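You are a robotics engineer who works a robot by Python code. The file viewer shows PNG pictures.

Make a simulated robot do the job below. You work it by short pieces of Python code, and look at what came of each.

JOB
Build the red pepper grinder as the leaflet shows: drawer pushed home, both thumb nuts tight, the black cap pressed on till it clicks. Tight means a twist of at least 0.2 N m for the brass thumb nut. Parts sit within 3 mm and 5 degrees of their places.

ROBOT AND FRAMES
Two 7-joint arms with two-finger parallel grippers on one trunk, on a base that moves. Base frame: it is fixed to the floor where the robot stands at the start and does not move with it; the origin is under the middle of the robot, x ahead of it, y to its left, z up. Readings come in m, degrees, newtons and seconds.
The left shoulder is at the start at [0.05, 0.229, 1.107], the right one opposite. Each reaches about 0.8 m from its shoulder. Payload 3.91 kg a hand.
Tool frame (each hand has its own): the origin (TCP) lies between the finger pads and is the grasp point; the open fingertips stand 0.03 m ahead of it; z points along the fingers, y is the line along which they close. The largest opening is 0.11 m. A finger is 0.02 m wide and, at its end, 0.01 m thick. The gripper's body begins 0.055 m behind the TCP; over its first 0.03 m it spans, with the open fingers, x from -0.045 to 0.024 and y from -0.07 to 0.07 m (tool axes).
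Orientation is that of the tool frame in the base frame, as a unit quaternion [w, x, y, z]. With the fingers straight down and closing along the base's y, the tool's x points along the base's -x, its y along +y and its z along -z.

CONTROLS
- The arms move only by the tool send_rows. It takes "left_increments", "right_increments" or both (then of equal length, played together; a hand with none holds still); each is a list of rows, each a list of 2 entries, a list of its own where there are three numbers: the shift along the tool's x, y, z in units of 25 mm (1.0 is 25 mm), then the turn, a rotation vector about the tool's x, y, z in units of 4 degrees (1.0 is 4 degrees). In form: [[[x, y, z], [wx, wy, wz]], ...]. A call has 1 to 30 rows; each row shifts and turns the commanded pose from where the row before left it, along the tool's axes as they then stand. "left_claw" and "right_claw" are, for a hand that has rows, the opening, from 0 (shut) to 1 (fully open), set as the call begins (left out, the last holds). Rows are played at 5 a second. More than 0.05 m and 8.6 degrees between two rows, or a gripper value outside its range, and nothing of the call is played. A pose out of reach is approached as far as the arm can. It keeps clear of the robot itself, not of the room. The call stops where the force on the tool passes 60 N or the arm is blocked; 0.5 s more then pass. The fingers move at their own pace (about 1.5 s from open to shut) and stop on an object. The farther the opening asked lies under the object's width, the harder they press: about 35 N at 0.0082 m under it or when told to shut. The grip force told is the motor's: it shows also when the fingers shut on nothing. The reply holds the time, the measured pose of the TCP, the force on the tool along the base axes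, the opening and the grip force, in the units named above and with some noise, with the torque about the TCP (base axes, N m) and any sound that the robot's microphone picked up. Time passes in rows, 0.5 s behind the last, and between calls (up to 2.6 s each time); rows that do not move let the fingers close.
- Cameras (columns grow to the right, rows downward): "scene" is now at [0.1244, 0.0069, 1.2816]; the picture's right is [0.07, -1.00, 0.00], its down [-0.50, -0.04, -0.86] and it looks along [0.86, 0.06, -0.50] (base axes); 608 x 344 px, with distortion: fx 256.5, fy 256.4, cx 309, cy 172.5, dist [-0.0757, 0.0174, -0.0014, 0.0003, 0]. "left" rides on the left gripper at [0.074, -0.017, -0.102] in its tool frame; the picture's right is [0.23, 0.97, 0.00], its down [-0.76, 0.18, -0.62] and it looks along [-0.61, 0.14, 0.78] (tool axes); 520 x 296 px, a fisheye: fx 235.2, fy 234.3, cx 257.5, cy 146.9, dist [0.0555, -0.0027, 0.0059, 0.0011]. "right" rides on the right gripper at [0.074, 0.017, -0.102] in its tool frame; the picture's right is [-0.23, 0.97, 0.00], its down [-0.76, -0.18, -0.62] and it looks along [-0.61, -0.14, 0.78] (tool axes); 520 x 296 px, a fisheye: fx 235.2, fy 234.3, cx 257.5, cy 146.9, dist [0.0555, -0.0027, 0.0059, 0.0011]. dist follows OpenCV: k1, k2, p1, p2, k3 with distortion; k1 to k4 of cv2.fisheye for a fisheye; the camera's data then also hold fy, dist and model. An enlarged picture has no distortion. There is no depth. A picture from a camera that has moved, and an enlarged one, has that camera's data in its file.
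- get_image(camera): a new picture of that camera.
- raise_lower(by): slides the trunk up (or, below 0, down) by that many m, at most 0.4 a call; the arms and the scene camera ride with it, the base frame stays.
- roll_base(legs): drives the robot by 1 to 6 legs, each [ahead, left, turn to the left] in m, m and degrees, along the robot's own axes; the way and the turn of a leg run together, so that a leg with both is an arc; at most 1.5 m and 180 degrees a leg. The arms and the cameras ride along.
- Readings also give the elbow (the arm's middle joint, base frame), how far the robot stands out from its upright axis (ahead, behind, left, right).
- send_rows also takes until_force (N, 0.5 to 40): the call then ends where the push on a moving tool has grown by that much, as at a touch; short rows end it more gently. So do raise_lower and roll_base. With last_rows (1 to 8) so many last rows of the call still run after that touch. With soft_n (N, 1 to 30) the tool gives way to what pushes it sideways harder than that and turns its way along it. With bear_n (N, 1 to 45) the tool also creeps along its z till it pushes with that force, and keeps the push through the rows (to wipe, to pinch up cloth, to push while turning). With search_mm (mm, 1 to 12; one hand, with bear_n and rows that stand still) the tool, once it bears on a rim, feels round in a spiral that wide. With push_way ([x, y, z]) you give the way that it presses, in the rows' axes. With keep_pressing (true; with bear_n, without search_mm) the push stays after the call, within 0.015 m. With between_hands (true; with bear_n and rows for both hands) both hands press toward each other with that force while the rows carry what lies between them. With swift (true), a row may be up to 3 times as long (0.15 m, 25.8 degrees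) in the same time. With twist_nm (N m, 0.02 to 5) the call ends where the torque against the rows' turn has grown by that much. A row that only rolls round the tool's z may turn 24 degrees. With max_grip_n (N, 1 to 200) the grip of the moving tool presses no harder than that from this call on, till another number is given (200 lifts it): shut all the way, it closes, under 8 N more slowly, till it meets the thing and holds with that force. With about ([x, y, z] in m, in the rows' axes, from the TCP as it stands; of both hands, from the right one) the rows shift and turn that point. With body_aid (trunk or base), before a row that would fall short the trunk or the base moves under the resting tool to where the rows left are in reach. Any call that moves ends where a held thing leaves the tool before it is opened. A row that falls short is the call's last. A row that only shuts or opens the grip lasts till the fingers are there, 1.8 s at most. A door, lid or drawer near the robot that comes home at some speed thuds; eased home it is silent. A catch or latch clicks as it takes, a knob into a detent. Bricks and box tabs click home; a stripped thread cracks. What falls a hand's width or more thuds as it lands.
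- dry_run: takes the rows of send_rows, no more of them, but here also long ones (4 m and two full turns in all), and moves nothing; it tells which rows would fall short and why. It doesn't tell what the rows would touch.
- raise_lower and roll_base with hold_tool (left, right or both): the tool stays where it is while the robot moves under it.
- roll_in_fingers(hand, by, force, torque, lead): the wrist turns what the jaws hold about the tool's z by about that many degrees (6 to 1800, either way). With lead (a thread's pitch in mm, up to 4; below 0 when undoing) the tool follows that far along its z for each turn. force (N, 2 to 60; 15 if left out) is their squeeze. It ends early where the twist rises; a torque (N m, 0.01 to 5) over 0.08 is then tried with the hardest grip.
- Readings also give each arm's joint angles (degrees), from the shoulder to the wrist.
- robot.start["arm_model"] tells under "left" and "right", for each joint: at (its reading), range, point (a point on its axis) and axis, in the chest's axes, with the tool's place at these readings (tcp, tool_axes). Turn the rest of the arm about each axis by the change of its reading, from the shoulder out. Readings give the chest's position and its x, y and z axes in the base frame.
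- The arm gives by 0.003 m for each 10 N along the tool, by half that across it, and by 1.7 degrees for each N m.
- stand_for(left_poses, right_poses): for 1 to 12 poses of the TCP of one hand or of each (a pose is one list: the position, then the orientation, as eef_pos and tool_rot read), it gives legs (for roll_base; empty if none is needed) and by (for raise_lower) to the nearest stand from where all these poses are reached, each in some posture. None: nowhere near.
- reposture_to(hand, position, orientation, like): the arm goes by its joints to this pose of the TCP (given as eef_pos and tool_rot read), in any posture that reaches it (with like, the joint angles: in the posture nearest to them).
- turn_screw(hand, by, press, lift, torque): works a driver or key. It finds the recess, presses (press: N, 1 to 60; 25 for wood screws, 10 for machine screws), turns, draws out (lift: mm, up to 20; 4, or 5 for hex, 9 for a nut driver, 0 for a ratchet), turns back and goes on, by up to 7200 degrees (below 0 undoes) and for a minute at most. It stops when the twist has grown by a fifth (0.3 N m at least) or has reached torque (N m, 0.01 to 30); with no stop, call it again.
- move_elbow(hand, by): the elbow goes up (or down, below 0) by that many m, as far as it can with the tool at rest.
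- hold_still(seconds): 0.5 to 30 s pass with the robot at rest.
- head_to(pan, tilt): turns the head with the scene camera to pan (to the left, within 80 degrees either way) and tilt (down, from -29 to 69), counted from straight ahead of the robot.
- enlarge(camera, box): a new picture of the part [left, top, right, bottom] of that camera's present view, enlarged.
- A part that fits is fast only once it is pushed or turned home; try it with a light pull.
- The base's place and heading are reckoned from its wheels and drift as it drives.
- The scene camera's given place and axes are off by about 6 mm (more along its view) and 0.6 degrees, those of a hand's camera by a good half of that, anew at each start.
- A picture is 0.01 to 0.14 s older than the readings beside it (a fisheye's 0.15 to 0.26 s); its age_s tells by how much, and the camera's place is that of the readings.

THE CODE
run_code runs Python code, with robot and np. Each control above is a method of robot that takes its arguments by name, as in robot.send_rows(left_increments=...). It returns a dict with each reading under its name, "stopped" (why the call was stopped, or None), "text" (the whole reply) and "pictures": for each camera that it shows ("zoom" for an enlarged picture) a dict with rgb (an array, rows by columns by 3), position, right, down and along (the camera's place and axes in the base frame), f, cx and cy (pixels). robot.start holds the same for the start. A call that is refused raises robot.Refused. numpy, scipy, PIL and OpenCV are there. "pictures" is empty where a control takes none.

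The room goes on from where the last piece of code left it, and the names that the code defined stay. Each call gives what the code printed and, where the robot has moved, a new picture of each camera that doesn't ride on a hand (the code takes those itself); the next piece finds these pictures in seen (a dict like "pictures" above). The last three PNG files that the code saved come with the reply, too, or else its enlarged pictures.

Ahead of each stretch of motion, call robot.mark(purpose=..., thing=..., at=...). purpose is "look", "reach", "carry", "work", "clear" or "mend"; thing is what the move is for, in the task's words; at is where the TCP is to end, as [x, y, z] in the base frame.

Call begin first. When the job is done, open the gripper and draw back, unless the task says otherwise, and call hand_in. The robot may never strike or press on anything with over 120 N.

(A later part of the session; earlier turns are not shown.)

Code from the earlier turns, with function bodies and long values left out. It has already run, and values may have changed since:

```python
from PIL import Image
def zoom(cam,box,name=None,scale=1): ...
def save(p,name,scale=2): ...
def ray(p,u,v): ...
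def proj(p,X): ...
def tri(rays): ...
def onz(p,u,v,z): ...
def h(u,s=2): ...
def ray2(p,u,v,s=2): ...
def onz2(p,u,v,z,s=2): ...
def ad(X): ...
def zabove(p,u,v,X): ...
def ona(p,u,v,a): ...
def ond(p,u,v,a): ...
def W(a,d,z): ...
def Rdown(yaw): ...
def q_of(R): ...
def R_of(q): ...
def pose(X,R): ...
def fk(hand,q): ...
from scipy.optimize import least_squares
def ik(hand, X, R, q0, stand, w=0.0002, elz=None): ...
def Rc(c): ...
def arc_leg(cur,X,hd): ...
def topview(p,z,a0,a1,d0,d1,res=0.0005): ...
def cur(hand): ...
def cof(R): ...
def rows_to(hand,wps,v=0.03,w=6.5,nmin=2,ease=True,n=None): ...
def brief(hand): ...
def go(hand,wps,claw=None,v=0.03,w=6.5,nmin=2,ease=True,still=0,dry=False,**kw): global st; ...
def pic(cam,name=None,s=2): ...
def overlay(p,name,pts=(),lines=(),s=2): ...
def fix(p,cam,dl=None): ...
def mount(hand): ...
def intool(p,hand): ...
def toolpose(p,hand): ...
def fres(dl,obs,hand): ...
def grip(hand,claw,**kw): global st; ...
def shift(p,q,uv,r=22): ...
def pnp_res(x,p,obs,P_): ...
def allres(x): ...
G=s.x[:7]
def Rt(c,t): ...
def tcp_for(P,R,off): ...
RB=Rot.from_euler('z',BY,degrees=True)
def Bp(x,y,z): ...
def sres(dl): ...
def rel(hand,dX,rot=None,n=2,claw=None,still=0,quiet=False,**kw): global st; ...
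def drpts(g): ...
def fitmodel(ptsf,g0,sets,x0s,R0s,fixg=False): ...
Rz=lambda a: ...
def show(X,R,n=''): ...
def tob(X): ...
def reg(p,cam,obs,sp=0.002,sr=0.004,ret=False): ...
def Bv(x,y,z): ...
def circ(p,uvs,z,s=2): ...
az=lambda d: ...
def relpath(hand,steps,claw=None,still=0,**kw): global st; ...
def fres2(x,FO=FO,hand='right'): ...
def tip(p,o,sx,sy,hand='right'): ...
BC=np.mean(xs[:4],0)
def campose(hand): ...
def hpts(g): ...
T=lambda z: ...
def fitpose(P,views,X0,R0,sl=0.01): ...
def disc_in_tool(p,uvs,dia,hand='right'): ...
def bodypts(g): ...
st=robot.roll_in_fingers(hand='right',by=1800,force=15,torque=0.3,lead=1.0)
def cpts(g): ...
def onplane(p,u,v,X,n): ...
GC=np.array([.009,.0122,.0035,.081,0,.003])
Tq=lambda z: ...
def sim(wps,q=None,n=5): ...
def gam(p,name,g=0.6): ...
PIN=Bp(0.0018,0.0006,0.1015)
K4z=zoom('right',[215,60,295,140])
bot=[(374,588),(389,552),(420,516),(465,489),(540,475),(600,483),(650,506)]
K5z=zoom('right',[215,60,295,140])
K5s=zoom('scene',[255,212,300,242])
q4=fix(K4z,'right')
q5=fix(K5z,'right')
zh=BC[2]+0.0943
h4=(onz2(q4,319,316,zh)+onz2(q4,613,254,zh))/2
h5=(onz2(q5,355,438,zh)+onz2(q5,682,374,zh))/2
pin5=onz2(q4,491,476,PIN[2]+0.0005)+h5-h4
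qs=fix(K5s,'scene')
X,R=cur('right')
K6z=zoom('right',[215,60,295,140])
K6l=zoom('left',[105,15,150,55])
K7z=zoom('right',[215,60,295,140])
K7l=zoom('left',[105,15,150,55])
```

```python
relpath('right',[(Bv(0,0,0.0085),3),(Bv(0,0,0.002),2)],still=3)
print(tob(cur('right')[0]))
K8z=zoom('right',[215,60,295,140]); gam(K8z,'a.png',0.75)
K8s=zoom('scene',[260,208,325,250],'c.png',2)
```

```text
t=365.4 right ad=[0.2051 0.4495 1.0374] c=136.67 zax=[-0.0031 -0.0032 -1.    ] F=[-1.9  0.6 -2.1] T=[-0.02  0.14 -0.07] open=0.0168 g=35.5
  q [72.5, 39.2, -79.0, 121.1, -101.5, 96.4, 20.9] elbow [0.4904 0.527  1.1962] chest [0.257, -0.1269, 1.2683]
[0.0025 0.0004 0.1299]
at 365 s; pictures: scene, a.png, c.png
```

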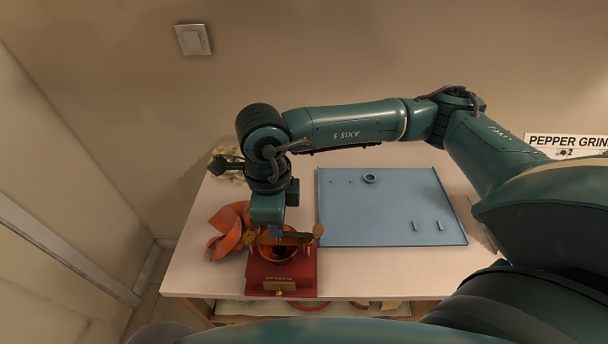

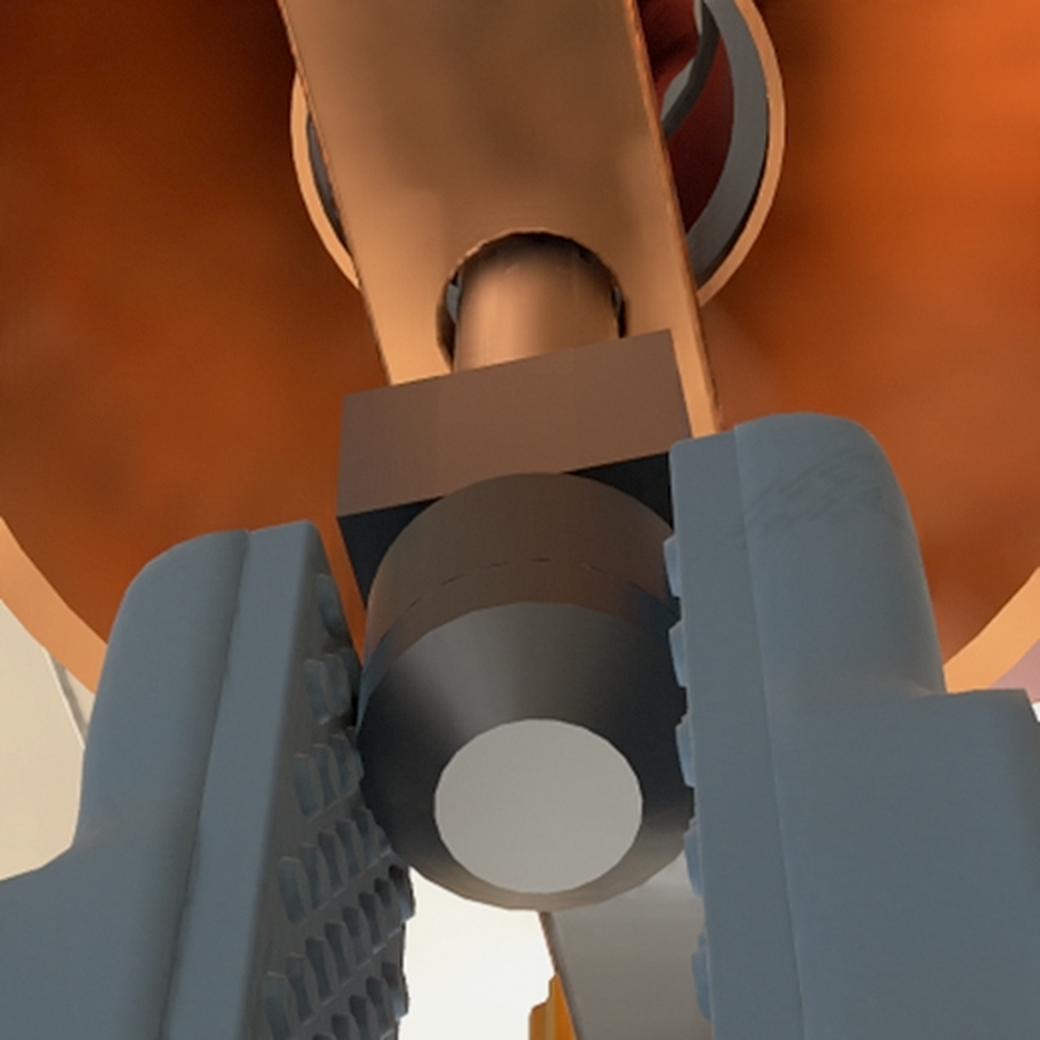

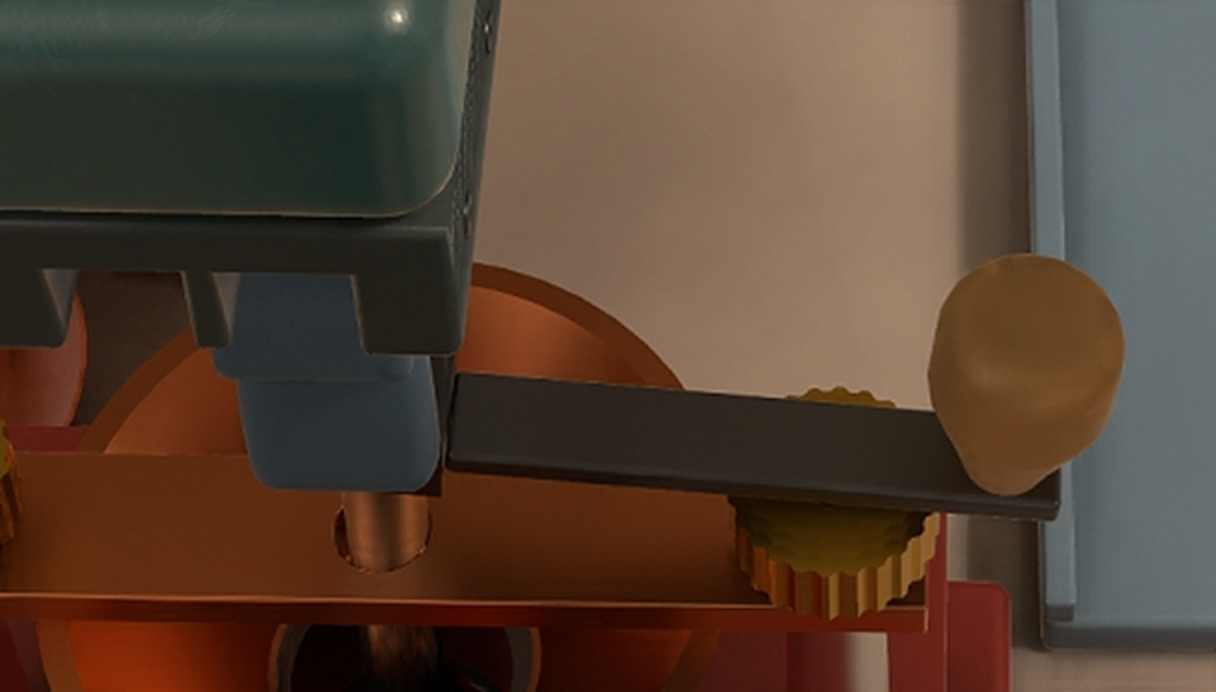

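```python
X,R=cur('right')
Xe=W(0.235,0.61,1.115)
robot.mark(purpose='clear',thing='black cap',at=Xe.tolist())
wps=[(X+[0,0,0.04],R),(Xe,R)]
go('right',wps,dry=True)
grip('right',0.4)
go('right',wps,v=0.025,claw=1.0,still=2)
F0=robot.get_image(camera='right')['pictures']['right']; Image.fromarray(F0['rgb']).resize((1040,592),Image.LANCZOS).save('a.png')
F0l=zoom('left',[85,0,165,60],'b.png',2)
F0s=zoom('scene',[225,205,345,305],'c.png',2)
```

```text
9 every row is in reach
t=366.2 right ad=[0.2048 0.4503 1.0379] c=136.67 zax=[-0.0031 -0.0032 -1.    ] F=[ 0.3 -0.7 -0.3] T=[-0.05 -0.04  0.01] open=0.0436 g=0.0
  q [72.6, 39.2, -78.9, 121.1, -101.3, 96.5, 20.9] elbow [0.4904 0.527  1.1962] chest [0.257, -0.1271, 1.2683]
t=369.7 right ad=[0.2324 0.6071 1.1134] c=136.67 zax=[-0.0031 -0.0032 -1.    ] F=[ 0.8  0.  -0.8] T=[ 0.01 -0.06  0.  ] open=0.1101 g=0.1
  q [81.5, 44.2, -71.8, 95.6, -94.7, 102.7, -9.1] elbow [0.5177 0.5304 1.2423] chest [0.257, -0.1271, 1.2683]
at 370 s; pictures: scene, a.png, b.png, c.png
```

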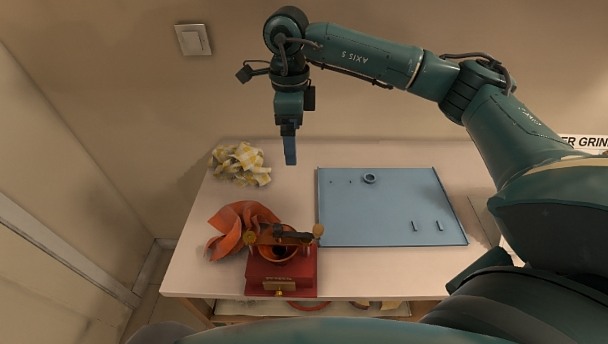

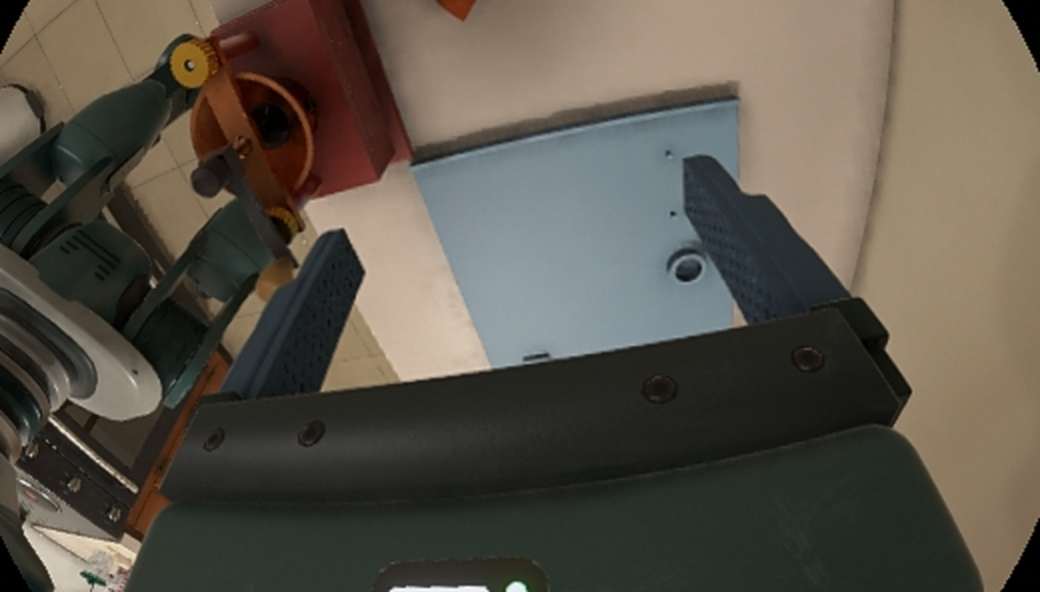

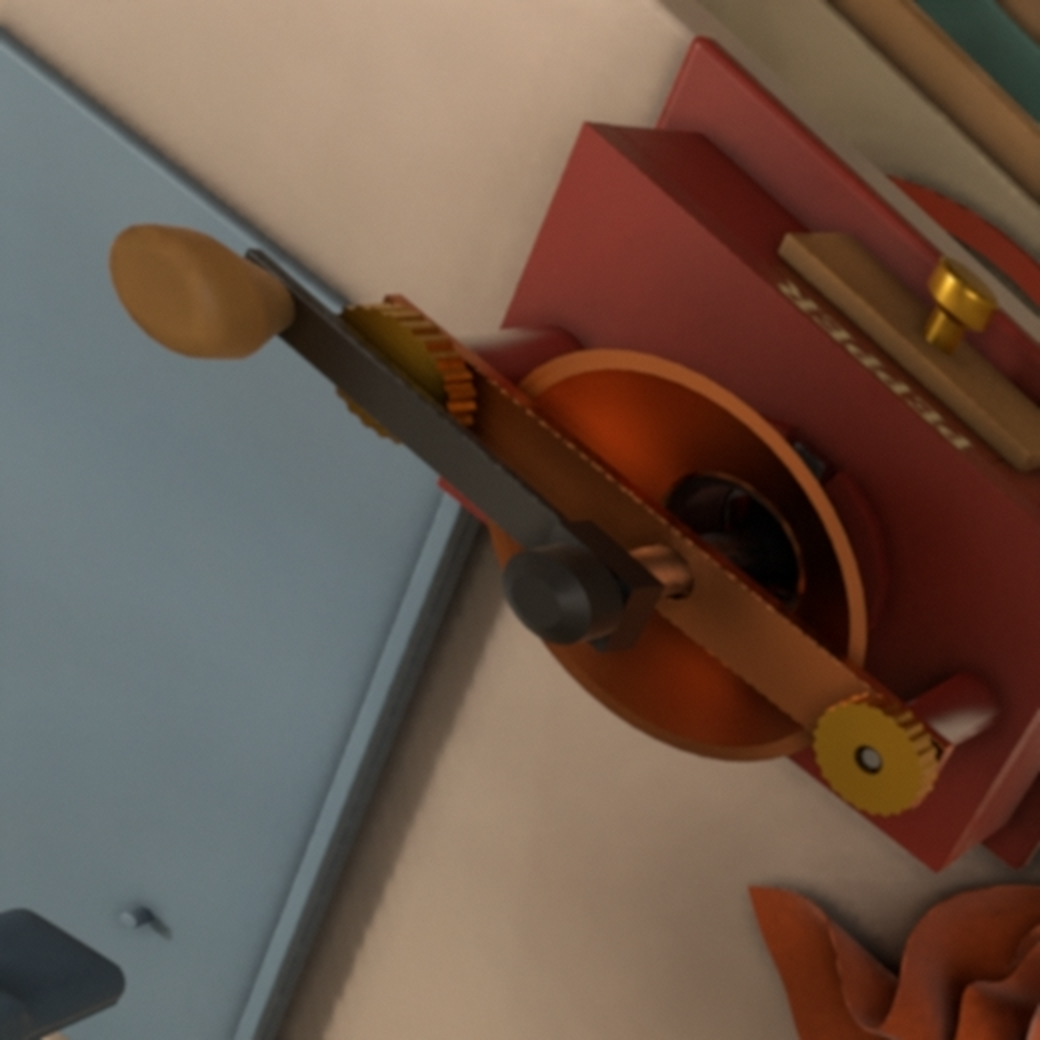

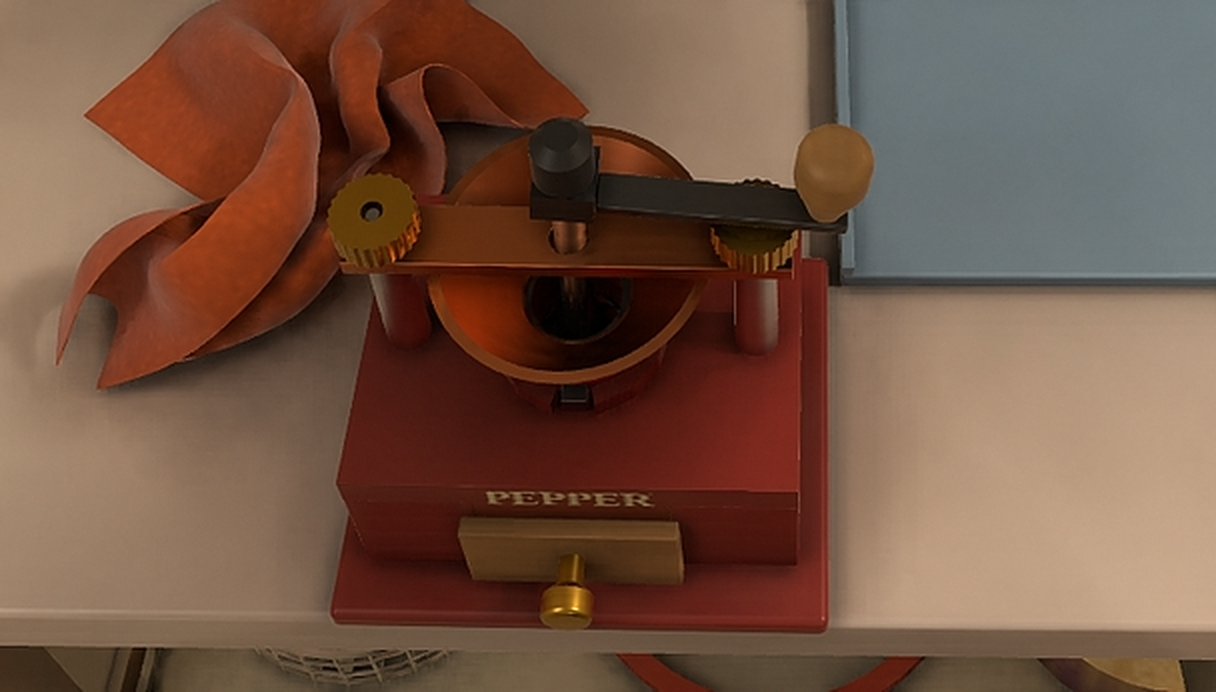

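```python
F1=zoom('right',[80,55,170,155]); gam(F1,'a.png',0.6)
F1s=zoom('scene',[260,208,325,250]); gam(F1s,'b.png',0.6)
F1l=zoom('left',[92,5,150,52]); gam(F1l,'c.png',0.6)
print(cpts(GC))
```

```text
{'mm0': (np.float64(-0.009), np.float64(-0.009), 0), 'mm1': (np.float64(-0.009), np.float64(-0.009), np.float64(0.0122)), 'qmm': (np.float64(-0.0035), np.float64(-0.0035), np.float64(0.0122)), 'mp0': (np.float64(-0.009), np.float64(0.009), 0), 'mp1': (np.float64(-0.009), np.float64(0.009), np.float64(0.0122)), 'qmp': (np.float64(-0.0035), np.float64(0.0035), np.float64(0.0122)), 'pm0': (np.float64(0.009), np.float64(-0.009), 0), 'pm1': (np.float64(0.009), np.float64(-0.009), np.float64(0.0122)), 'qpm': (np.float64(0.0035), np.float64(-0.0035), np.float64(0.0122)), 'pp0': (np.float64(0.009), np.float64(0.009), 0), 'pp1': (np.float64(0.009), np.float64(0.009), np.float64(0.0122)), 'qpp': (np.float64(0.0035), np.float64(0.0035), np.float64(0.0122)), 'Ep0': (np.float64(0.081), 0.006, np.float64(0.0)), 'Ep1': (np.float64(0.081), 0.006, np.float64(0.003)), 'Em0': (np.float64(0.081), -0.006, np.float64(0.0)), 'Em1': (np.float64(0.081), -0.006, np.float64(0.003))}
at 370 s; pictures: a.png, b.png, c.png
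```

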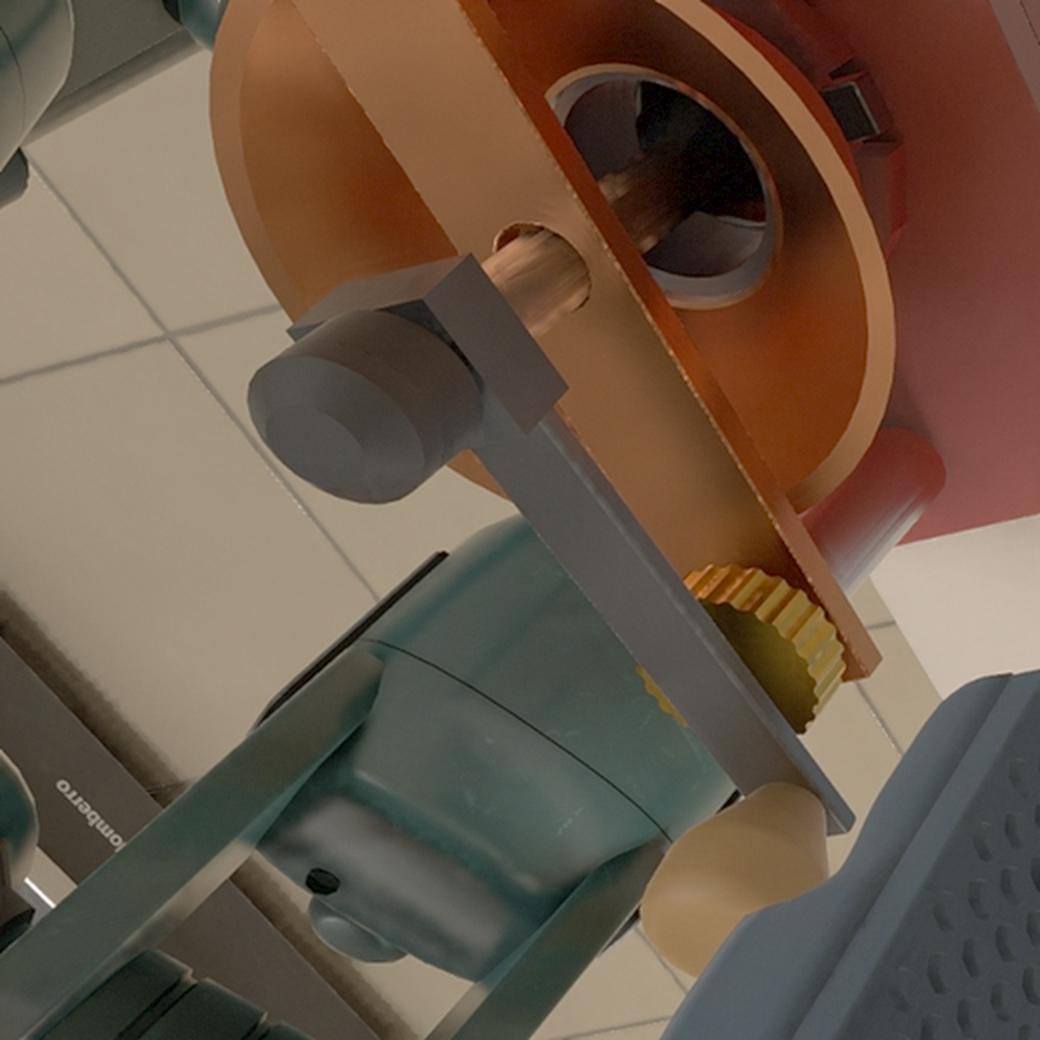

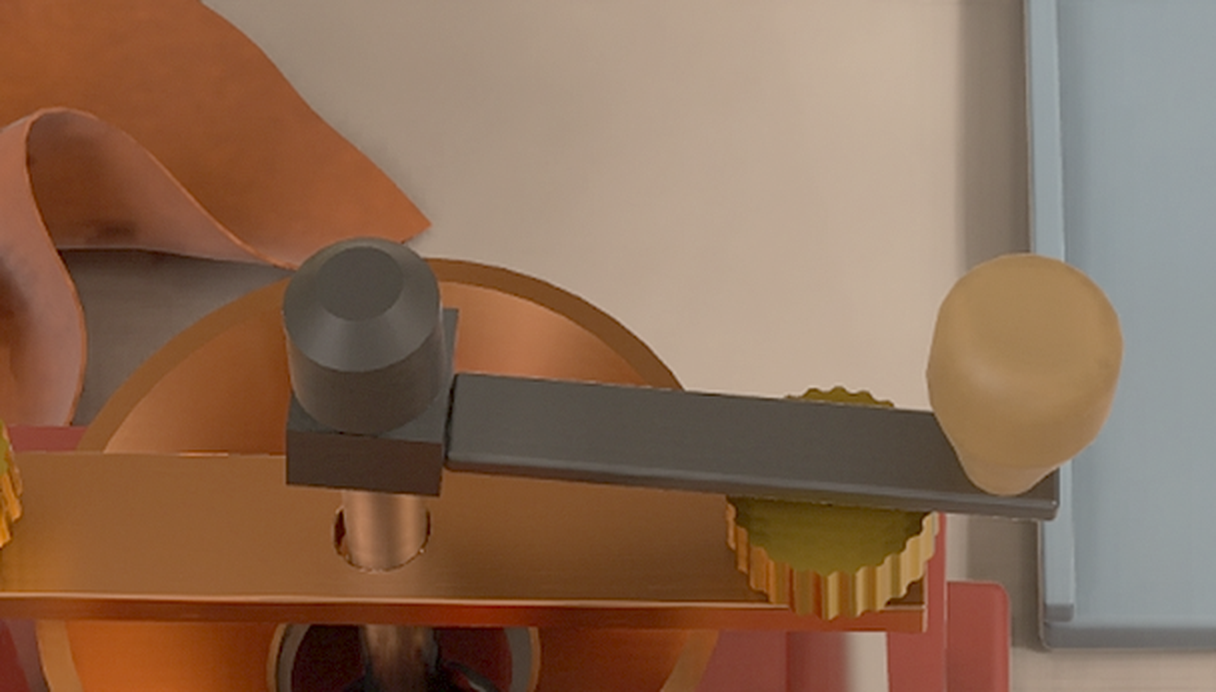

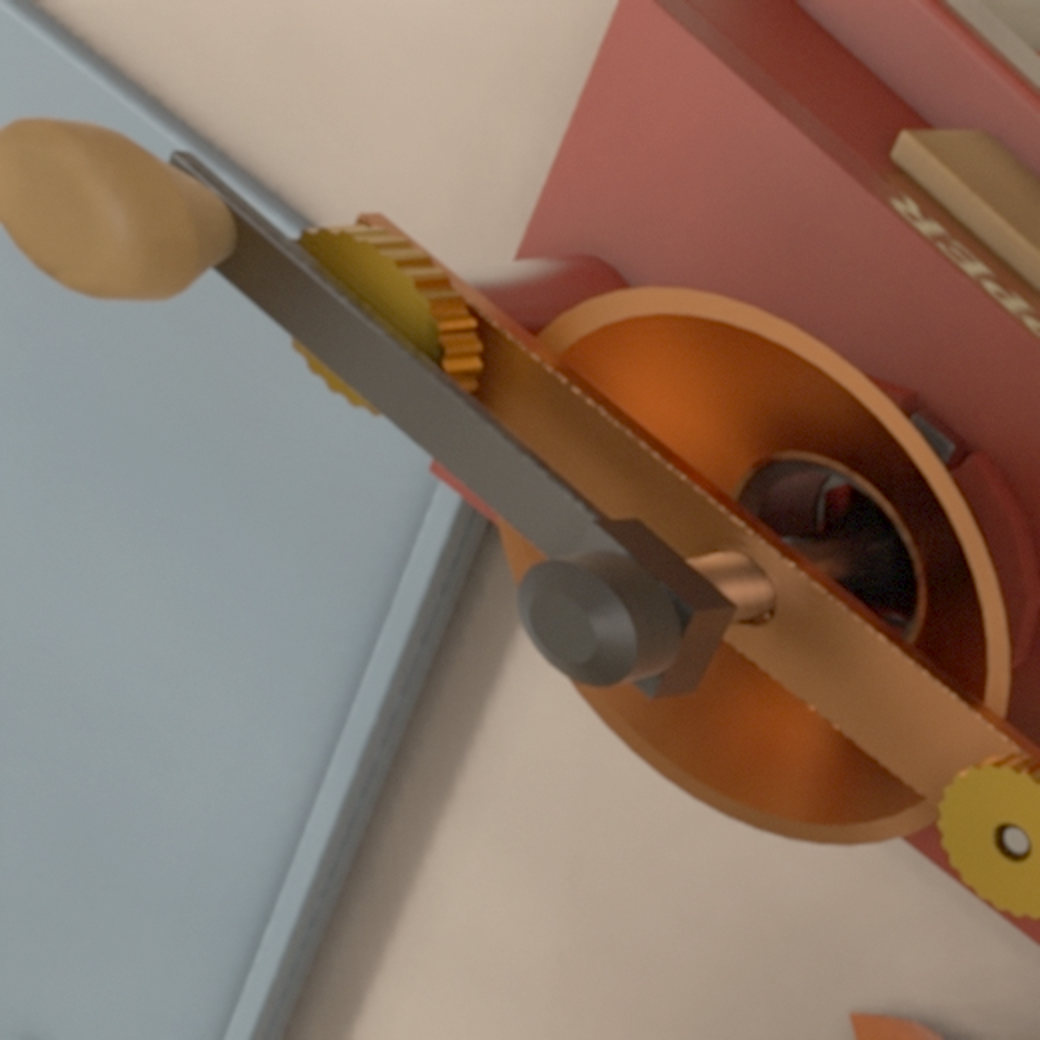

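```python
def nrm(p,a,b):
    n=np.cross(ray2(p,*a)[1],ray2(p,*b)[1]);return n/np.linalg.norm(n)
r_,s_,l_=fix(F1,'right'),fix(F1s,'scene'),fix(F1l,'left')
def dirn(ns):
    v=np.linalg.svd(np.array(ns))[2][-1];v=RB.inv().apply(v);v*=np.sign(v[0]);return np.degrees([np.arctan2(v[1],v[0]),np.arcsin(v[2])]).round(2)
print('arm yaw,pitch',dirn([nrm(r_,(472,452),(742,795)),nrm(r_,(556,412),(853,817)),nrm(s_,(457,373),(931,412)),nrm(s_,(450,471),(1052,520)),nrm(l_,(216,269),(550,558))]))
print('bridge',dirn([nrm(r_,(459,0),(868,676)),nrm(s_,(0,593),(925,604)),nrm(l_,(480,316),(1010,750))]))
r2=reg(F1,'right',{'hBR':(868,676),'hHC':(542,270)}); s2=reg(F1s,'scene',{'hFR':(925,604),'hFRb':(923,632),'hHC':(383,528)})
P=cpts(GC); P['Ep1']=(0.081,0.006,0.012);P['Em1']=(0.081,-0.006,0.012)
Xc,Rk=fitpose(P,[(r2,{'mp0':(471,253),'mp1':(423,299),'pp0':(569,387),'pp1':(526,433),'mm1':(286,331),'Ep1':(842,832)}),(s2,{'mm1':(286,427),'mm0':(287,483),'pm0':(439,496),'pm1':(443,443),'pp1':(459,310),'Em1':(1058,503)})],Bp(0,0,0.081),RB,sl=1)
print('cap top',tob(tri([ray2(r2,312,442),ray2(s2,362,283)])[0]))
```

```text
arm yaw,pitch [-0.86 -5.82]
bridge [-0.16  0.31]
reg right [ 0.0032  0.0011 -0.0007 -0.002   0.0029  0.0009] 0.5
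reg scene [ 0.0006 -0.0005 -0.0042  0.0004  0.0022  0.0064] 2.3
in body [0.001  0.0019 0.0807] rot [ 0.79  9.91 -1.26] res 10.6
cap top [0.0026 0.0015 0.1111]
at 370 s; pictures: none, as the robot has not moved
```

```python
from scipy.ndimage import map_coordinates, gaussian_filter
def edge(p,a,b,hw=5,n=60):
    im=p['rgb'].astype(float)**0.6; a=(np.array(a)+.5)/2-.5; b=(np.array(b)+.5)/2-.5
    t=(b-a)/np.linalg.norm(b-a); nn=np.array([-t[1],t[0]]); ss=np.arange(-hw/2-1,hw/2+1.01,0.1); pts=[]
    for u in np.linspace(0.04,0.96,n):
        c=a+(b-a)*u; prof=np.zeros((len(ss),3))
        for k in (-1,0,1):
            xy=c+k*t+ss[:,None]*nn
            prof+=np.stack([map_coordinates(im[...,ch],[xy[:,1],xy[:,0]],order=1) for ch in range(3)],1)
        g=np.linalg.norm(gaussian_filter(prof,(5,0),order=(1,0)),axis=1); i=10+np.argmax(g[10:-10]); pts.append(c+ss[i]*nn)
    pts=np.array(pts); U=(pts-a)@t; V=(pts-a)@nn
    s=least_squares(lambda x:V-x[0]-x[1]*U,[0,0],loss='cauchy',f_scale=0.2); L=np.linalg.norm(b-a)
    A=a+s.x[0]*nn; B=b+(s.x[0]+s.x[1]*L)*nn
    print('  edge',((A+.5)*2-.5).round(1),((B+.5)*2-.5).round(1),np.median(np.abs(s.fun)).round(2))
    return nrm(p,(A+.5)*2-.5,(B+.5)*2-.5)
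ra=[edge(r_,(500,487),(735,786)),edge(r_,(566,425),(850,813))]
sa=[edge(s_,(465,374),(925,411)),edge(s_,(460,472),(1045,519))]
la=[edge(l_,(220,272),(545,554))]
for r1 in ra:
    for s1 in sa: print('arm',dirn([r1,s1]))
print('arm all',dirn(ra+sa+la))
rb=[edge(r_,(462,5),(865,671)),edge(r_,(298,5),(455,247))]; sb=[edge(s_,(25,452),(285,455)),edge(s_,(10,621),(920,632))]
for r1 in rb:
    for s1 in sb: print('bridge',dirn([r1,s1]))
F2=zoom('right',[90,65,130,105]); gam(F2,'a.png',0.5)
F2s=zoom('scene',[268,220,294,246]); gam(F2s,'b.png',0.5)
```

```text
edge [499.5 487.4] [734.4 786.5] 0.16
  edge [566.4 424.7] [853.2 810.6] 0.2
  edge [465.1 372.2] [925.  410.5] 0.24
  edge [460.  471.8] [1044.8  522. ] 0.24
  edge [219.2 272.9] [544.8 554.2] 0.08
arm [-0.77 -5.79]
arm [-0.91 -5.95]
arm [-0.64 -6.  ]
arm [-0.78 -6.18]
arm all [-0.83 -6.03]
  edge [461.    5.6] [867.5 669.5] 0.11
  edge [295.3   6.7] [454.3 247.4] 0.16
  edge [ 25.  451.6] [285.  455.1] 0.69
  edge [ 10.  618.8] [920.  632.3] 0.2
bridge [0.15 0.11]
bridge [0.13 0.08]
bridge [0.08 0.24]
bridge [0.05 0.21]
at 370 s; pictures: a.png, b.png
```

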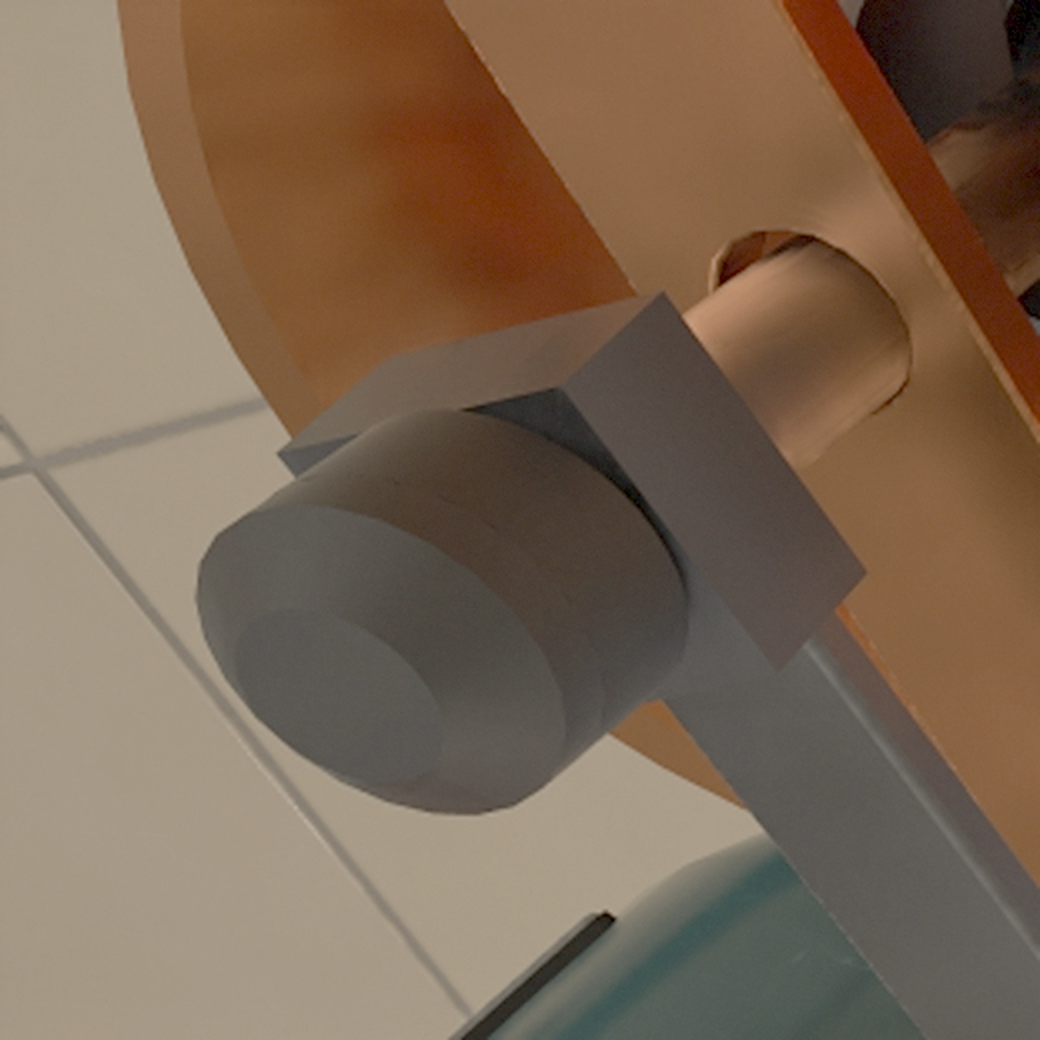

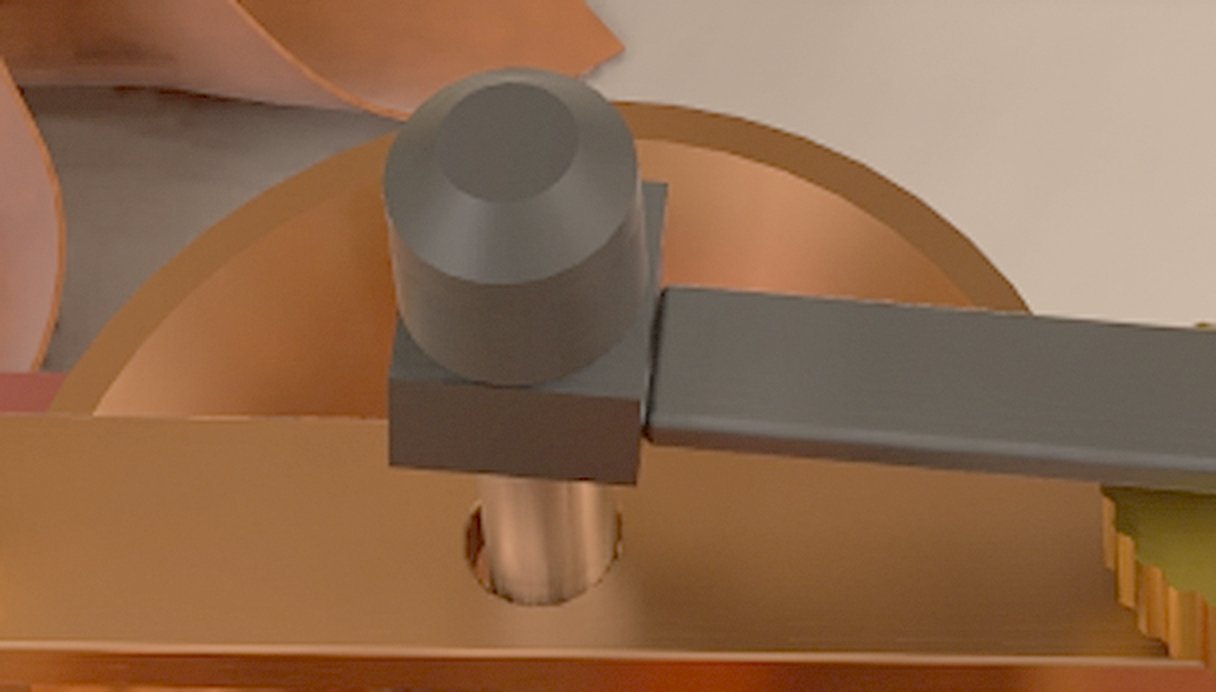

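```python
F3=zoom('right',[108,52,148,92]); gam(F3,'a.png',0.5)
F3s=zoom('scene',[262,220,298,256]); gam(F3s,'b.png',0.5)
F3l=zoom('left',[116,24,144,46]); gam(F3l,'c.png',0.5)
for p in (F1,F2,F3,F1s,F2s,F3s,F1l,F3l): print(tob(p['position']))
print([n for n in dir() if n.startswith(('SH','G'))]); print(G)
```

```text
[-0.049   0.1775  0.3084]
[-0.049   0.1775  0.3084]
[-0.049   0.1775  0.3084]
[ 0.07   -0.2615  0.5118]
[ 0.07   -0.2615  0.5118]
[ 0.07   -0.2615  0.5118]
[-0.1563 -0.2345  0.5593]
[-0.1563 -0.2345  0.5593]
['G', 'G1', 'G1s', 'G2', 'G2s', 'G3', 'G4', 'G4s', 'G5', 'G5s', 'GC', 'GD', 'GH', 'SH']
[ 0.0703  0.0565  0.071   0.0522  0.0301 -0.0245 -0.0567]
at 370 s; pictures: a.png, b.png, c.png
```

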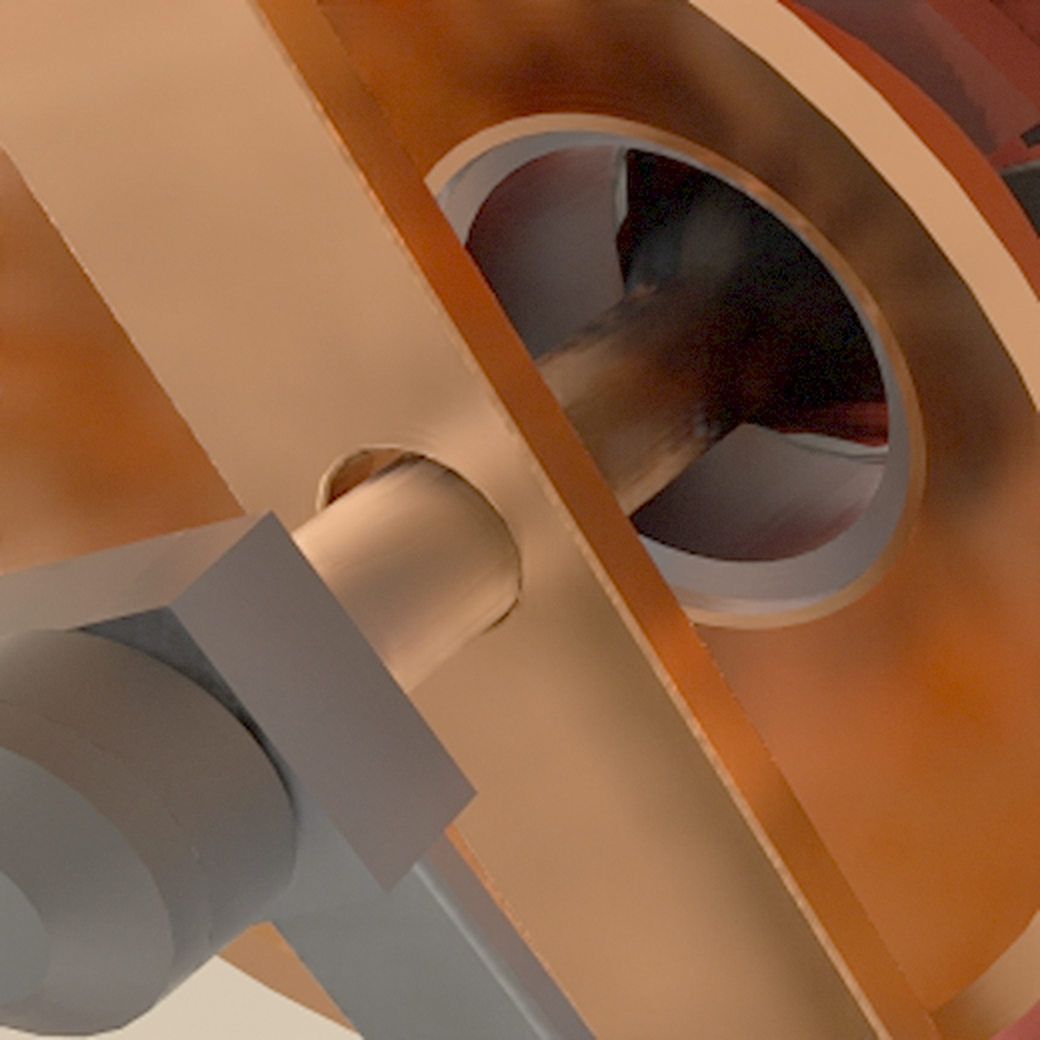

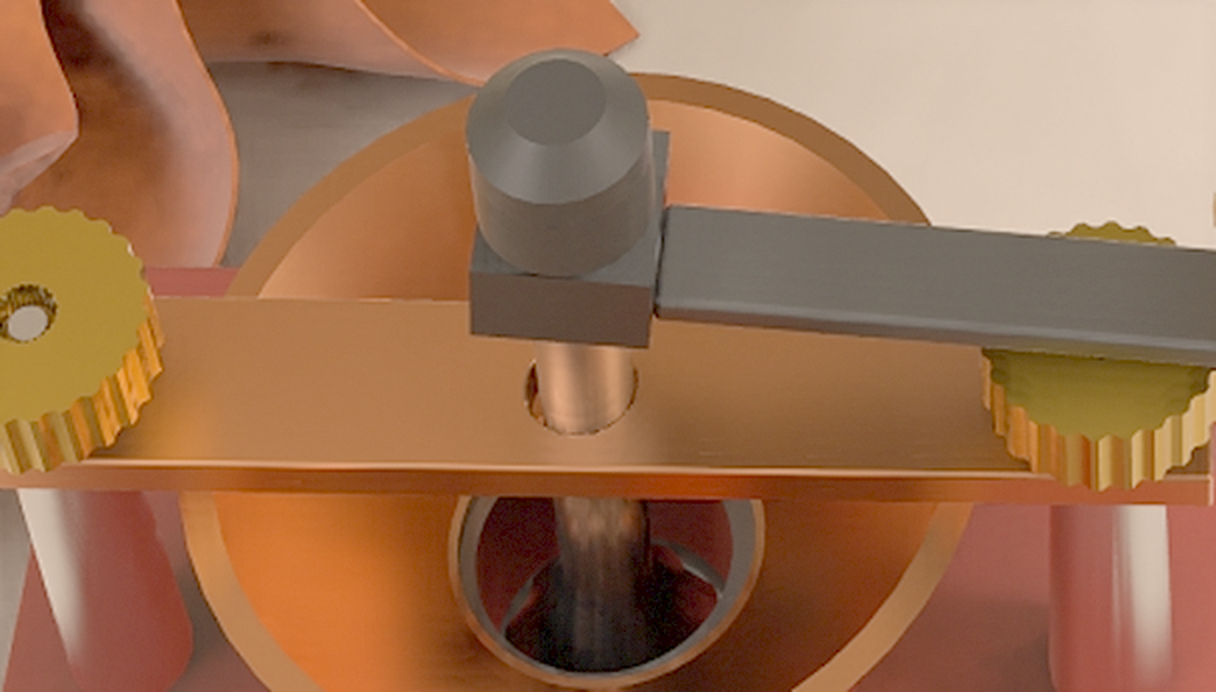

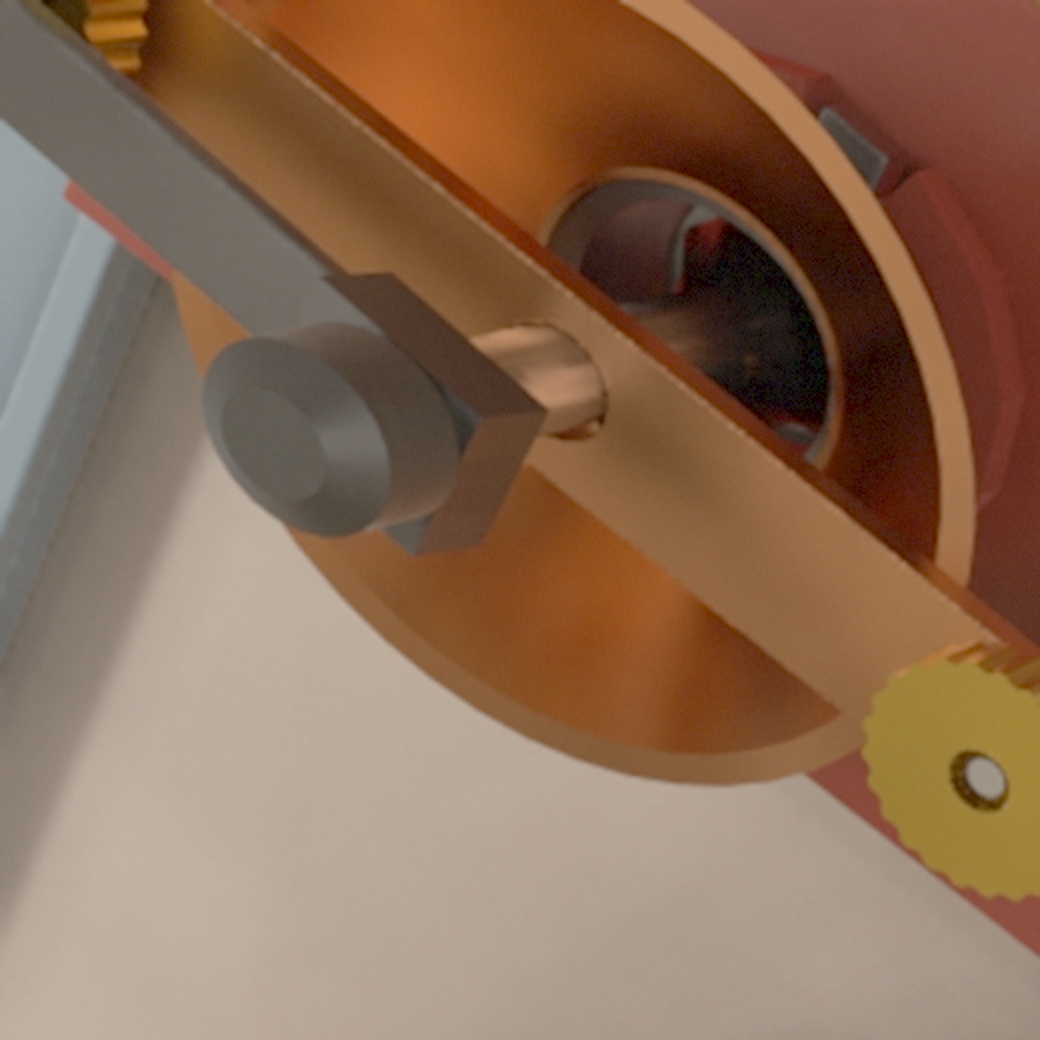

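```python
r3,s3,l3,r2_,s2_=fix(F3,'right'),fix(F3s,'scene'),fix(F3l,'left'),fix(F2,'right'),fix(F2s,'scene')
def mid(p,a,b):
    v=ray2(p,*a)[1]+ray2(p,*b)[1];return v/np.linalg.norm(v)
def pl(vs): return np.linalg.svd(np.array(vs))[2][-1]
def axis(ns):
    v=RB.inv().apply(pl(ns));v*=np.sign(v[2]);return v
Rr=[ray2(r2_,338,697)[1],mid(r3,(292,534),(410,693)),mid(r3,(400,459),(505,612)),mid(r3,(534,361),(634,514)),mid(r3,(626,298),(728,435))]
Ss=[ray2(s3,557,101)[1],mid(s3,(537,347),(633,347)),mid(s3,(541,390),(635,390)),mid(s3,(555,502),(644,502)),mid(s3,(562,552),(649,552))]
Ll=[ray2(l3,272,444)[1],mid(l3,(520,326),(542,435)),mid(l3,(545,323),(567,431))]
for nm,ns in (('with cap',[pl(Rr),pl(Ss)]),('shaft only',[pl(Rr[1:]),pl(Ss[1:])]),('3 views',[pl(Rr),pl(Ss),pl(Ll)])):
    print(nm,np.degrees(axis(ns)[:2]).round(2),[RB.inv().apply(n).round(3) for n in ns])
xa=pl(ra+sa+la); xa*=np.sign(RB.inv().apply(xa)[0])
for p,a,b in ((r2_,(277,454),(558,388)),(r2_,(392,357),(663,292)),(l3,(482,419),(416,555)),(l3,(547,411),(481,546))):
    y=RB.inv().apply(np.cross(xa,nrm(p,a,b)));y/=np.linalg.norm(y)*np.sign(y[1]);print('roll about x',np.degrees(y[2]).round(2))
P=cpts((0.009,0.012,0.0035,0.081,0,0.003))
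for p,o in ((r2_,{'mm1':(277,454),'mp1':(558,388),'mm0':(392,357),'mp0':(663,292),'pp0':(866,572),'pp1':(779,671)}),):
    fitpose(P,[(p,o)],Bp(0,0,0.081),RB,sl=1)
```

```text
with cap [ 2.13 -1.13] [array([ 0.957,  0.287, -0.03 ]), array([ 0.98 ,  0.198, -0.032])]
shaft only [ 2.51 -2.24] [array([ 0.957,  0.289, -0.031]), array([ 0.981,  0.193, -0.036])]
3 views [1.7  0.55] [array([ 0.957,  0.287, -0.03 ]), array([ 0.98 ,  0.198, -0.032]), array([-0.812,  0.584,  0.018])]
roll about x 0.87
roll about x 0.58
roll about x -1.23
roll about x -1.66
in body [-0.001   0.0007  0.0833] rot [ 0.42  6.32 -0.82] res 1.9
at 370 s; pictures: none, as the robot has not moved
```

```python
D9=zoom('left',[138,0,178,34]); gam(D9,'a.png',0.6)
D9s=zoom('scene',[255,270,305,300]); gam(D9s,'b.png',0.6)
A9=robot.get_image(camera='left')['pictures']['left']; Image.fromarray(A9['rgb']).resize((1040,592),Image.LANCZOS).save('c.png')
```

```text
at 370 s; pictures: a.png, b.png, c.png
```

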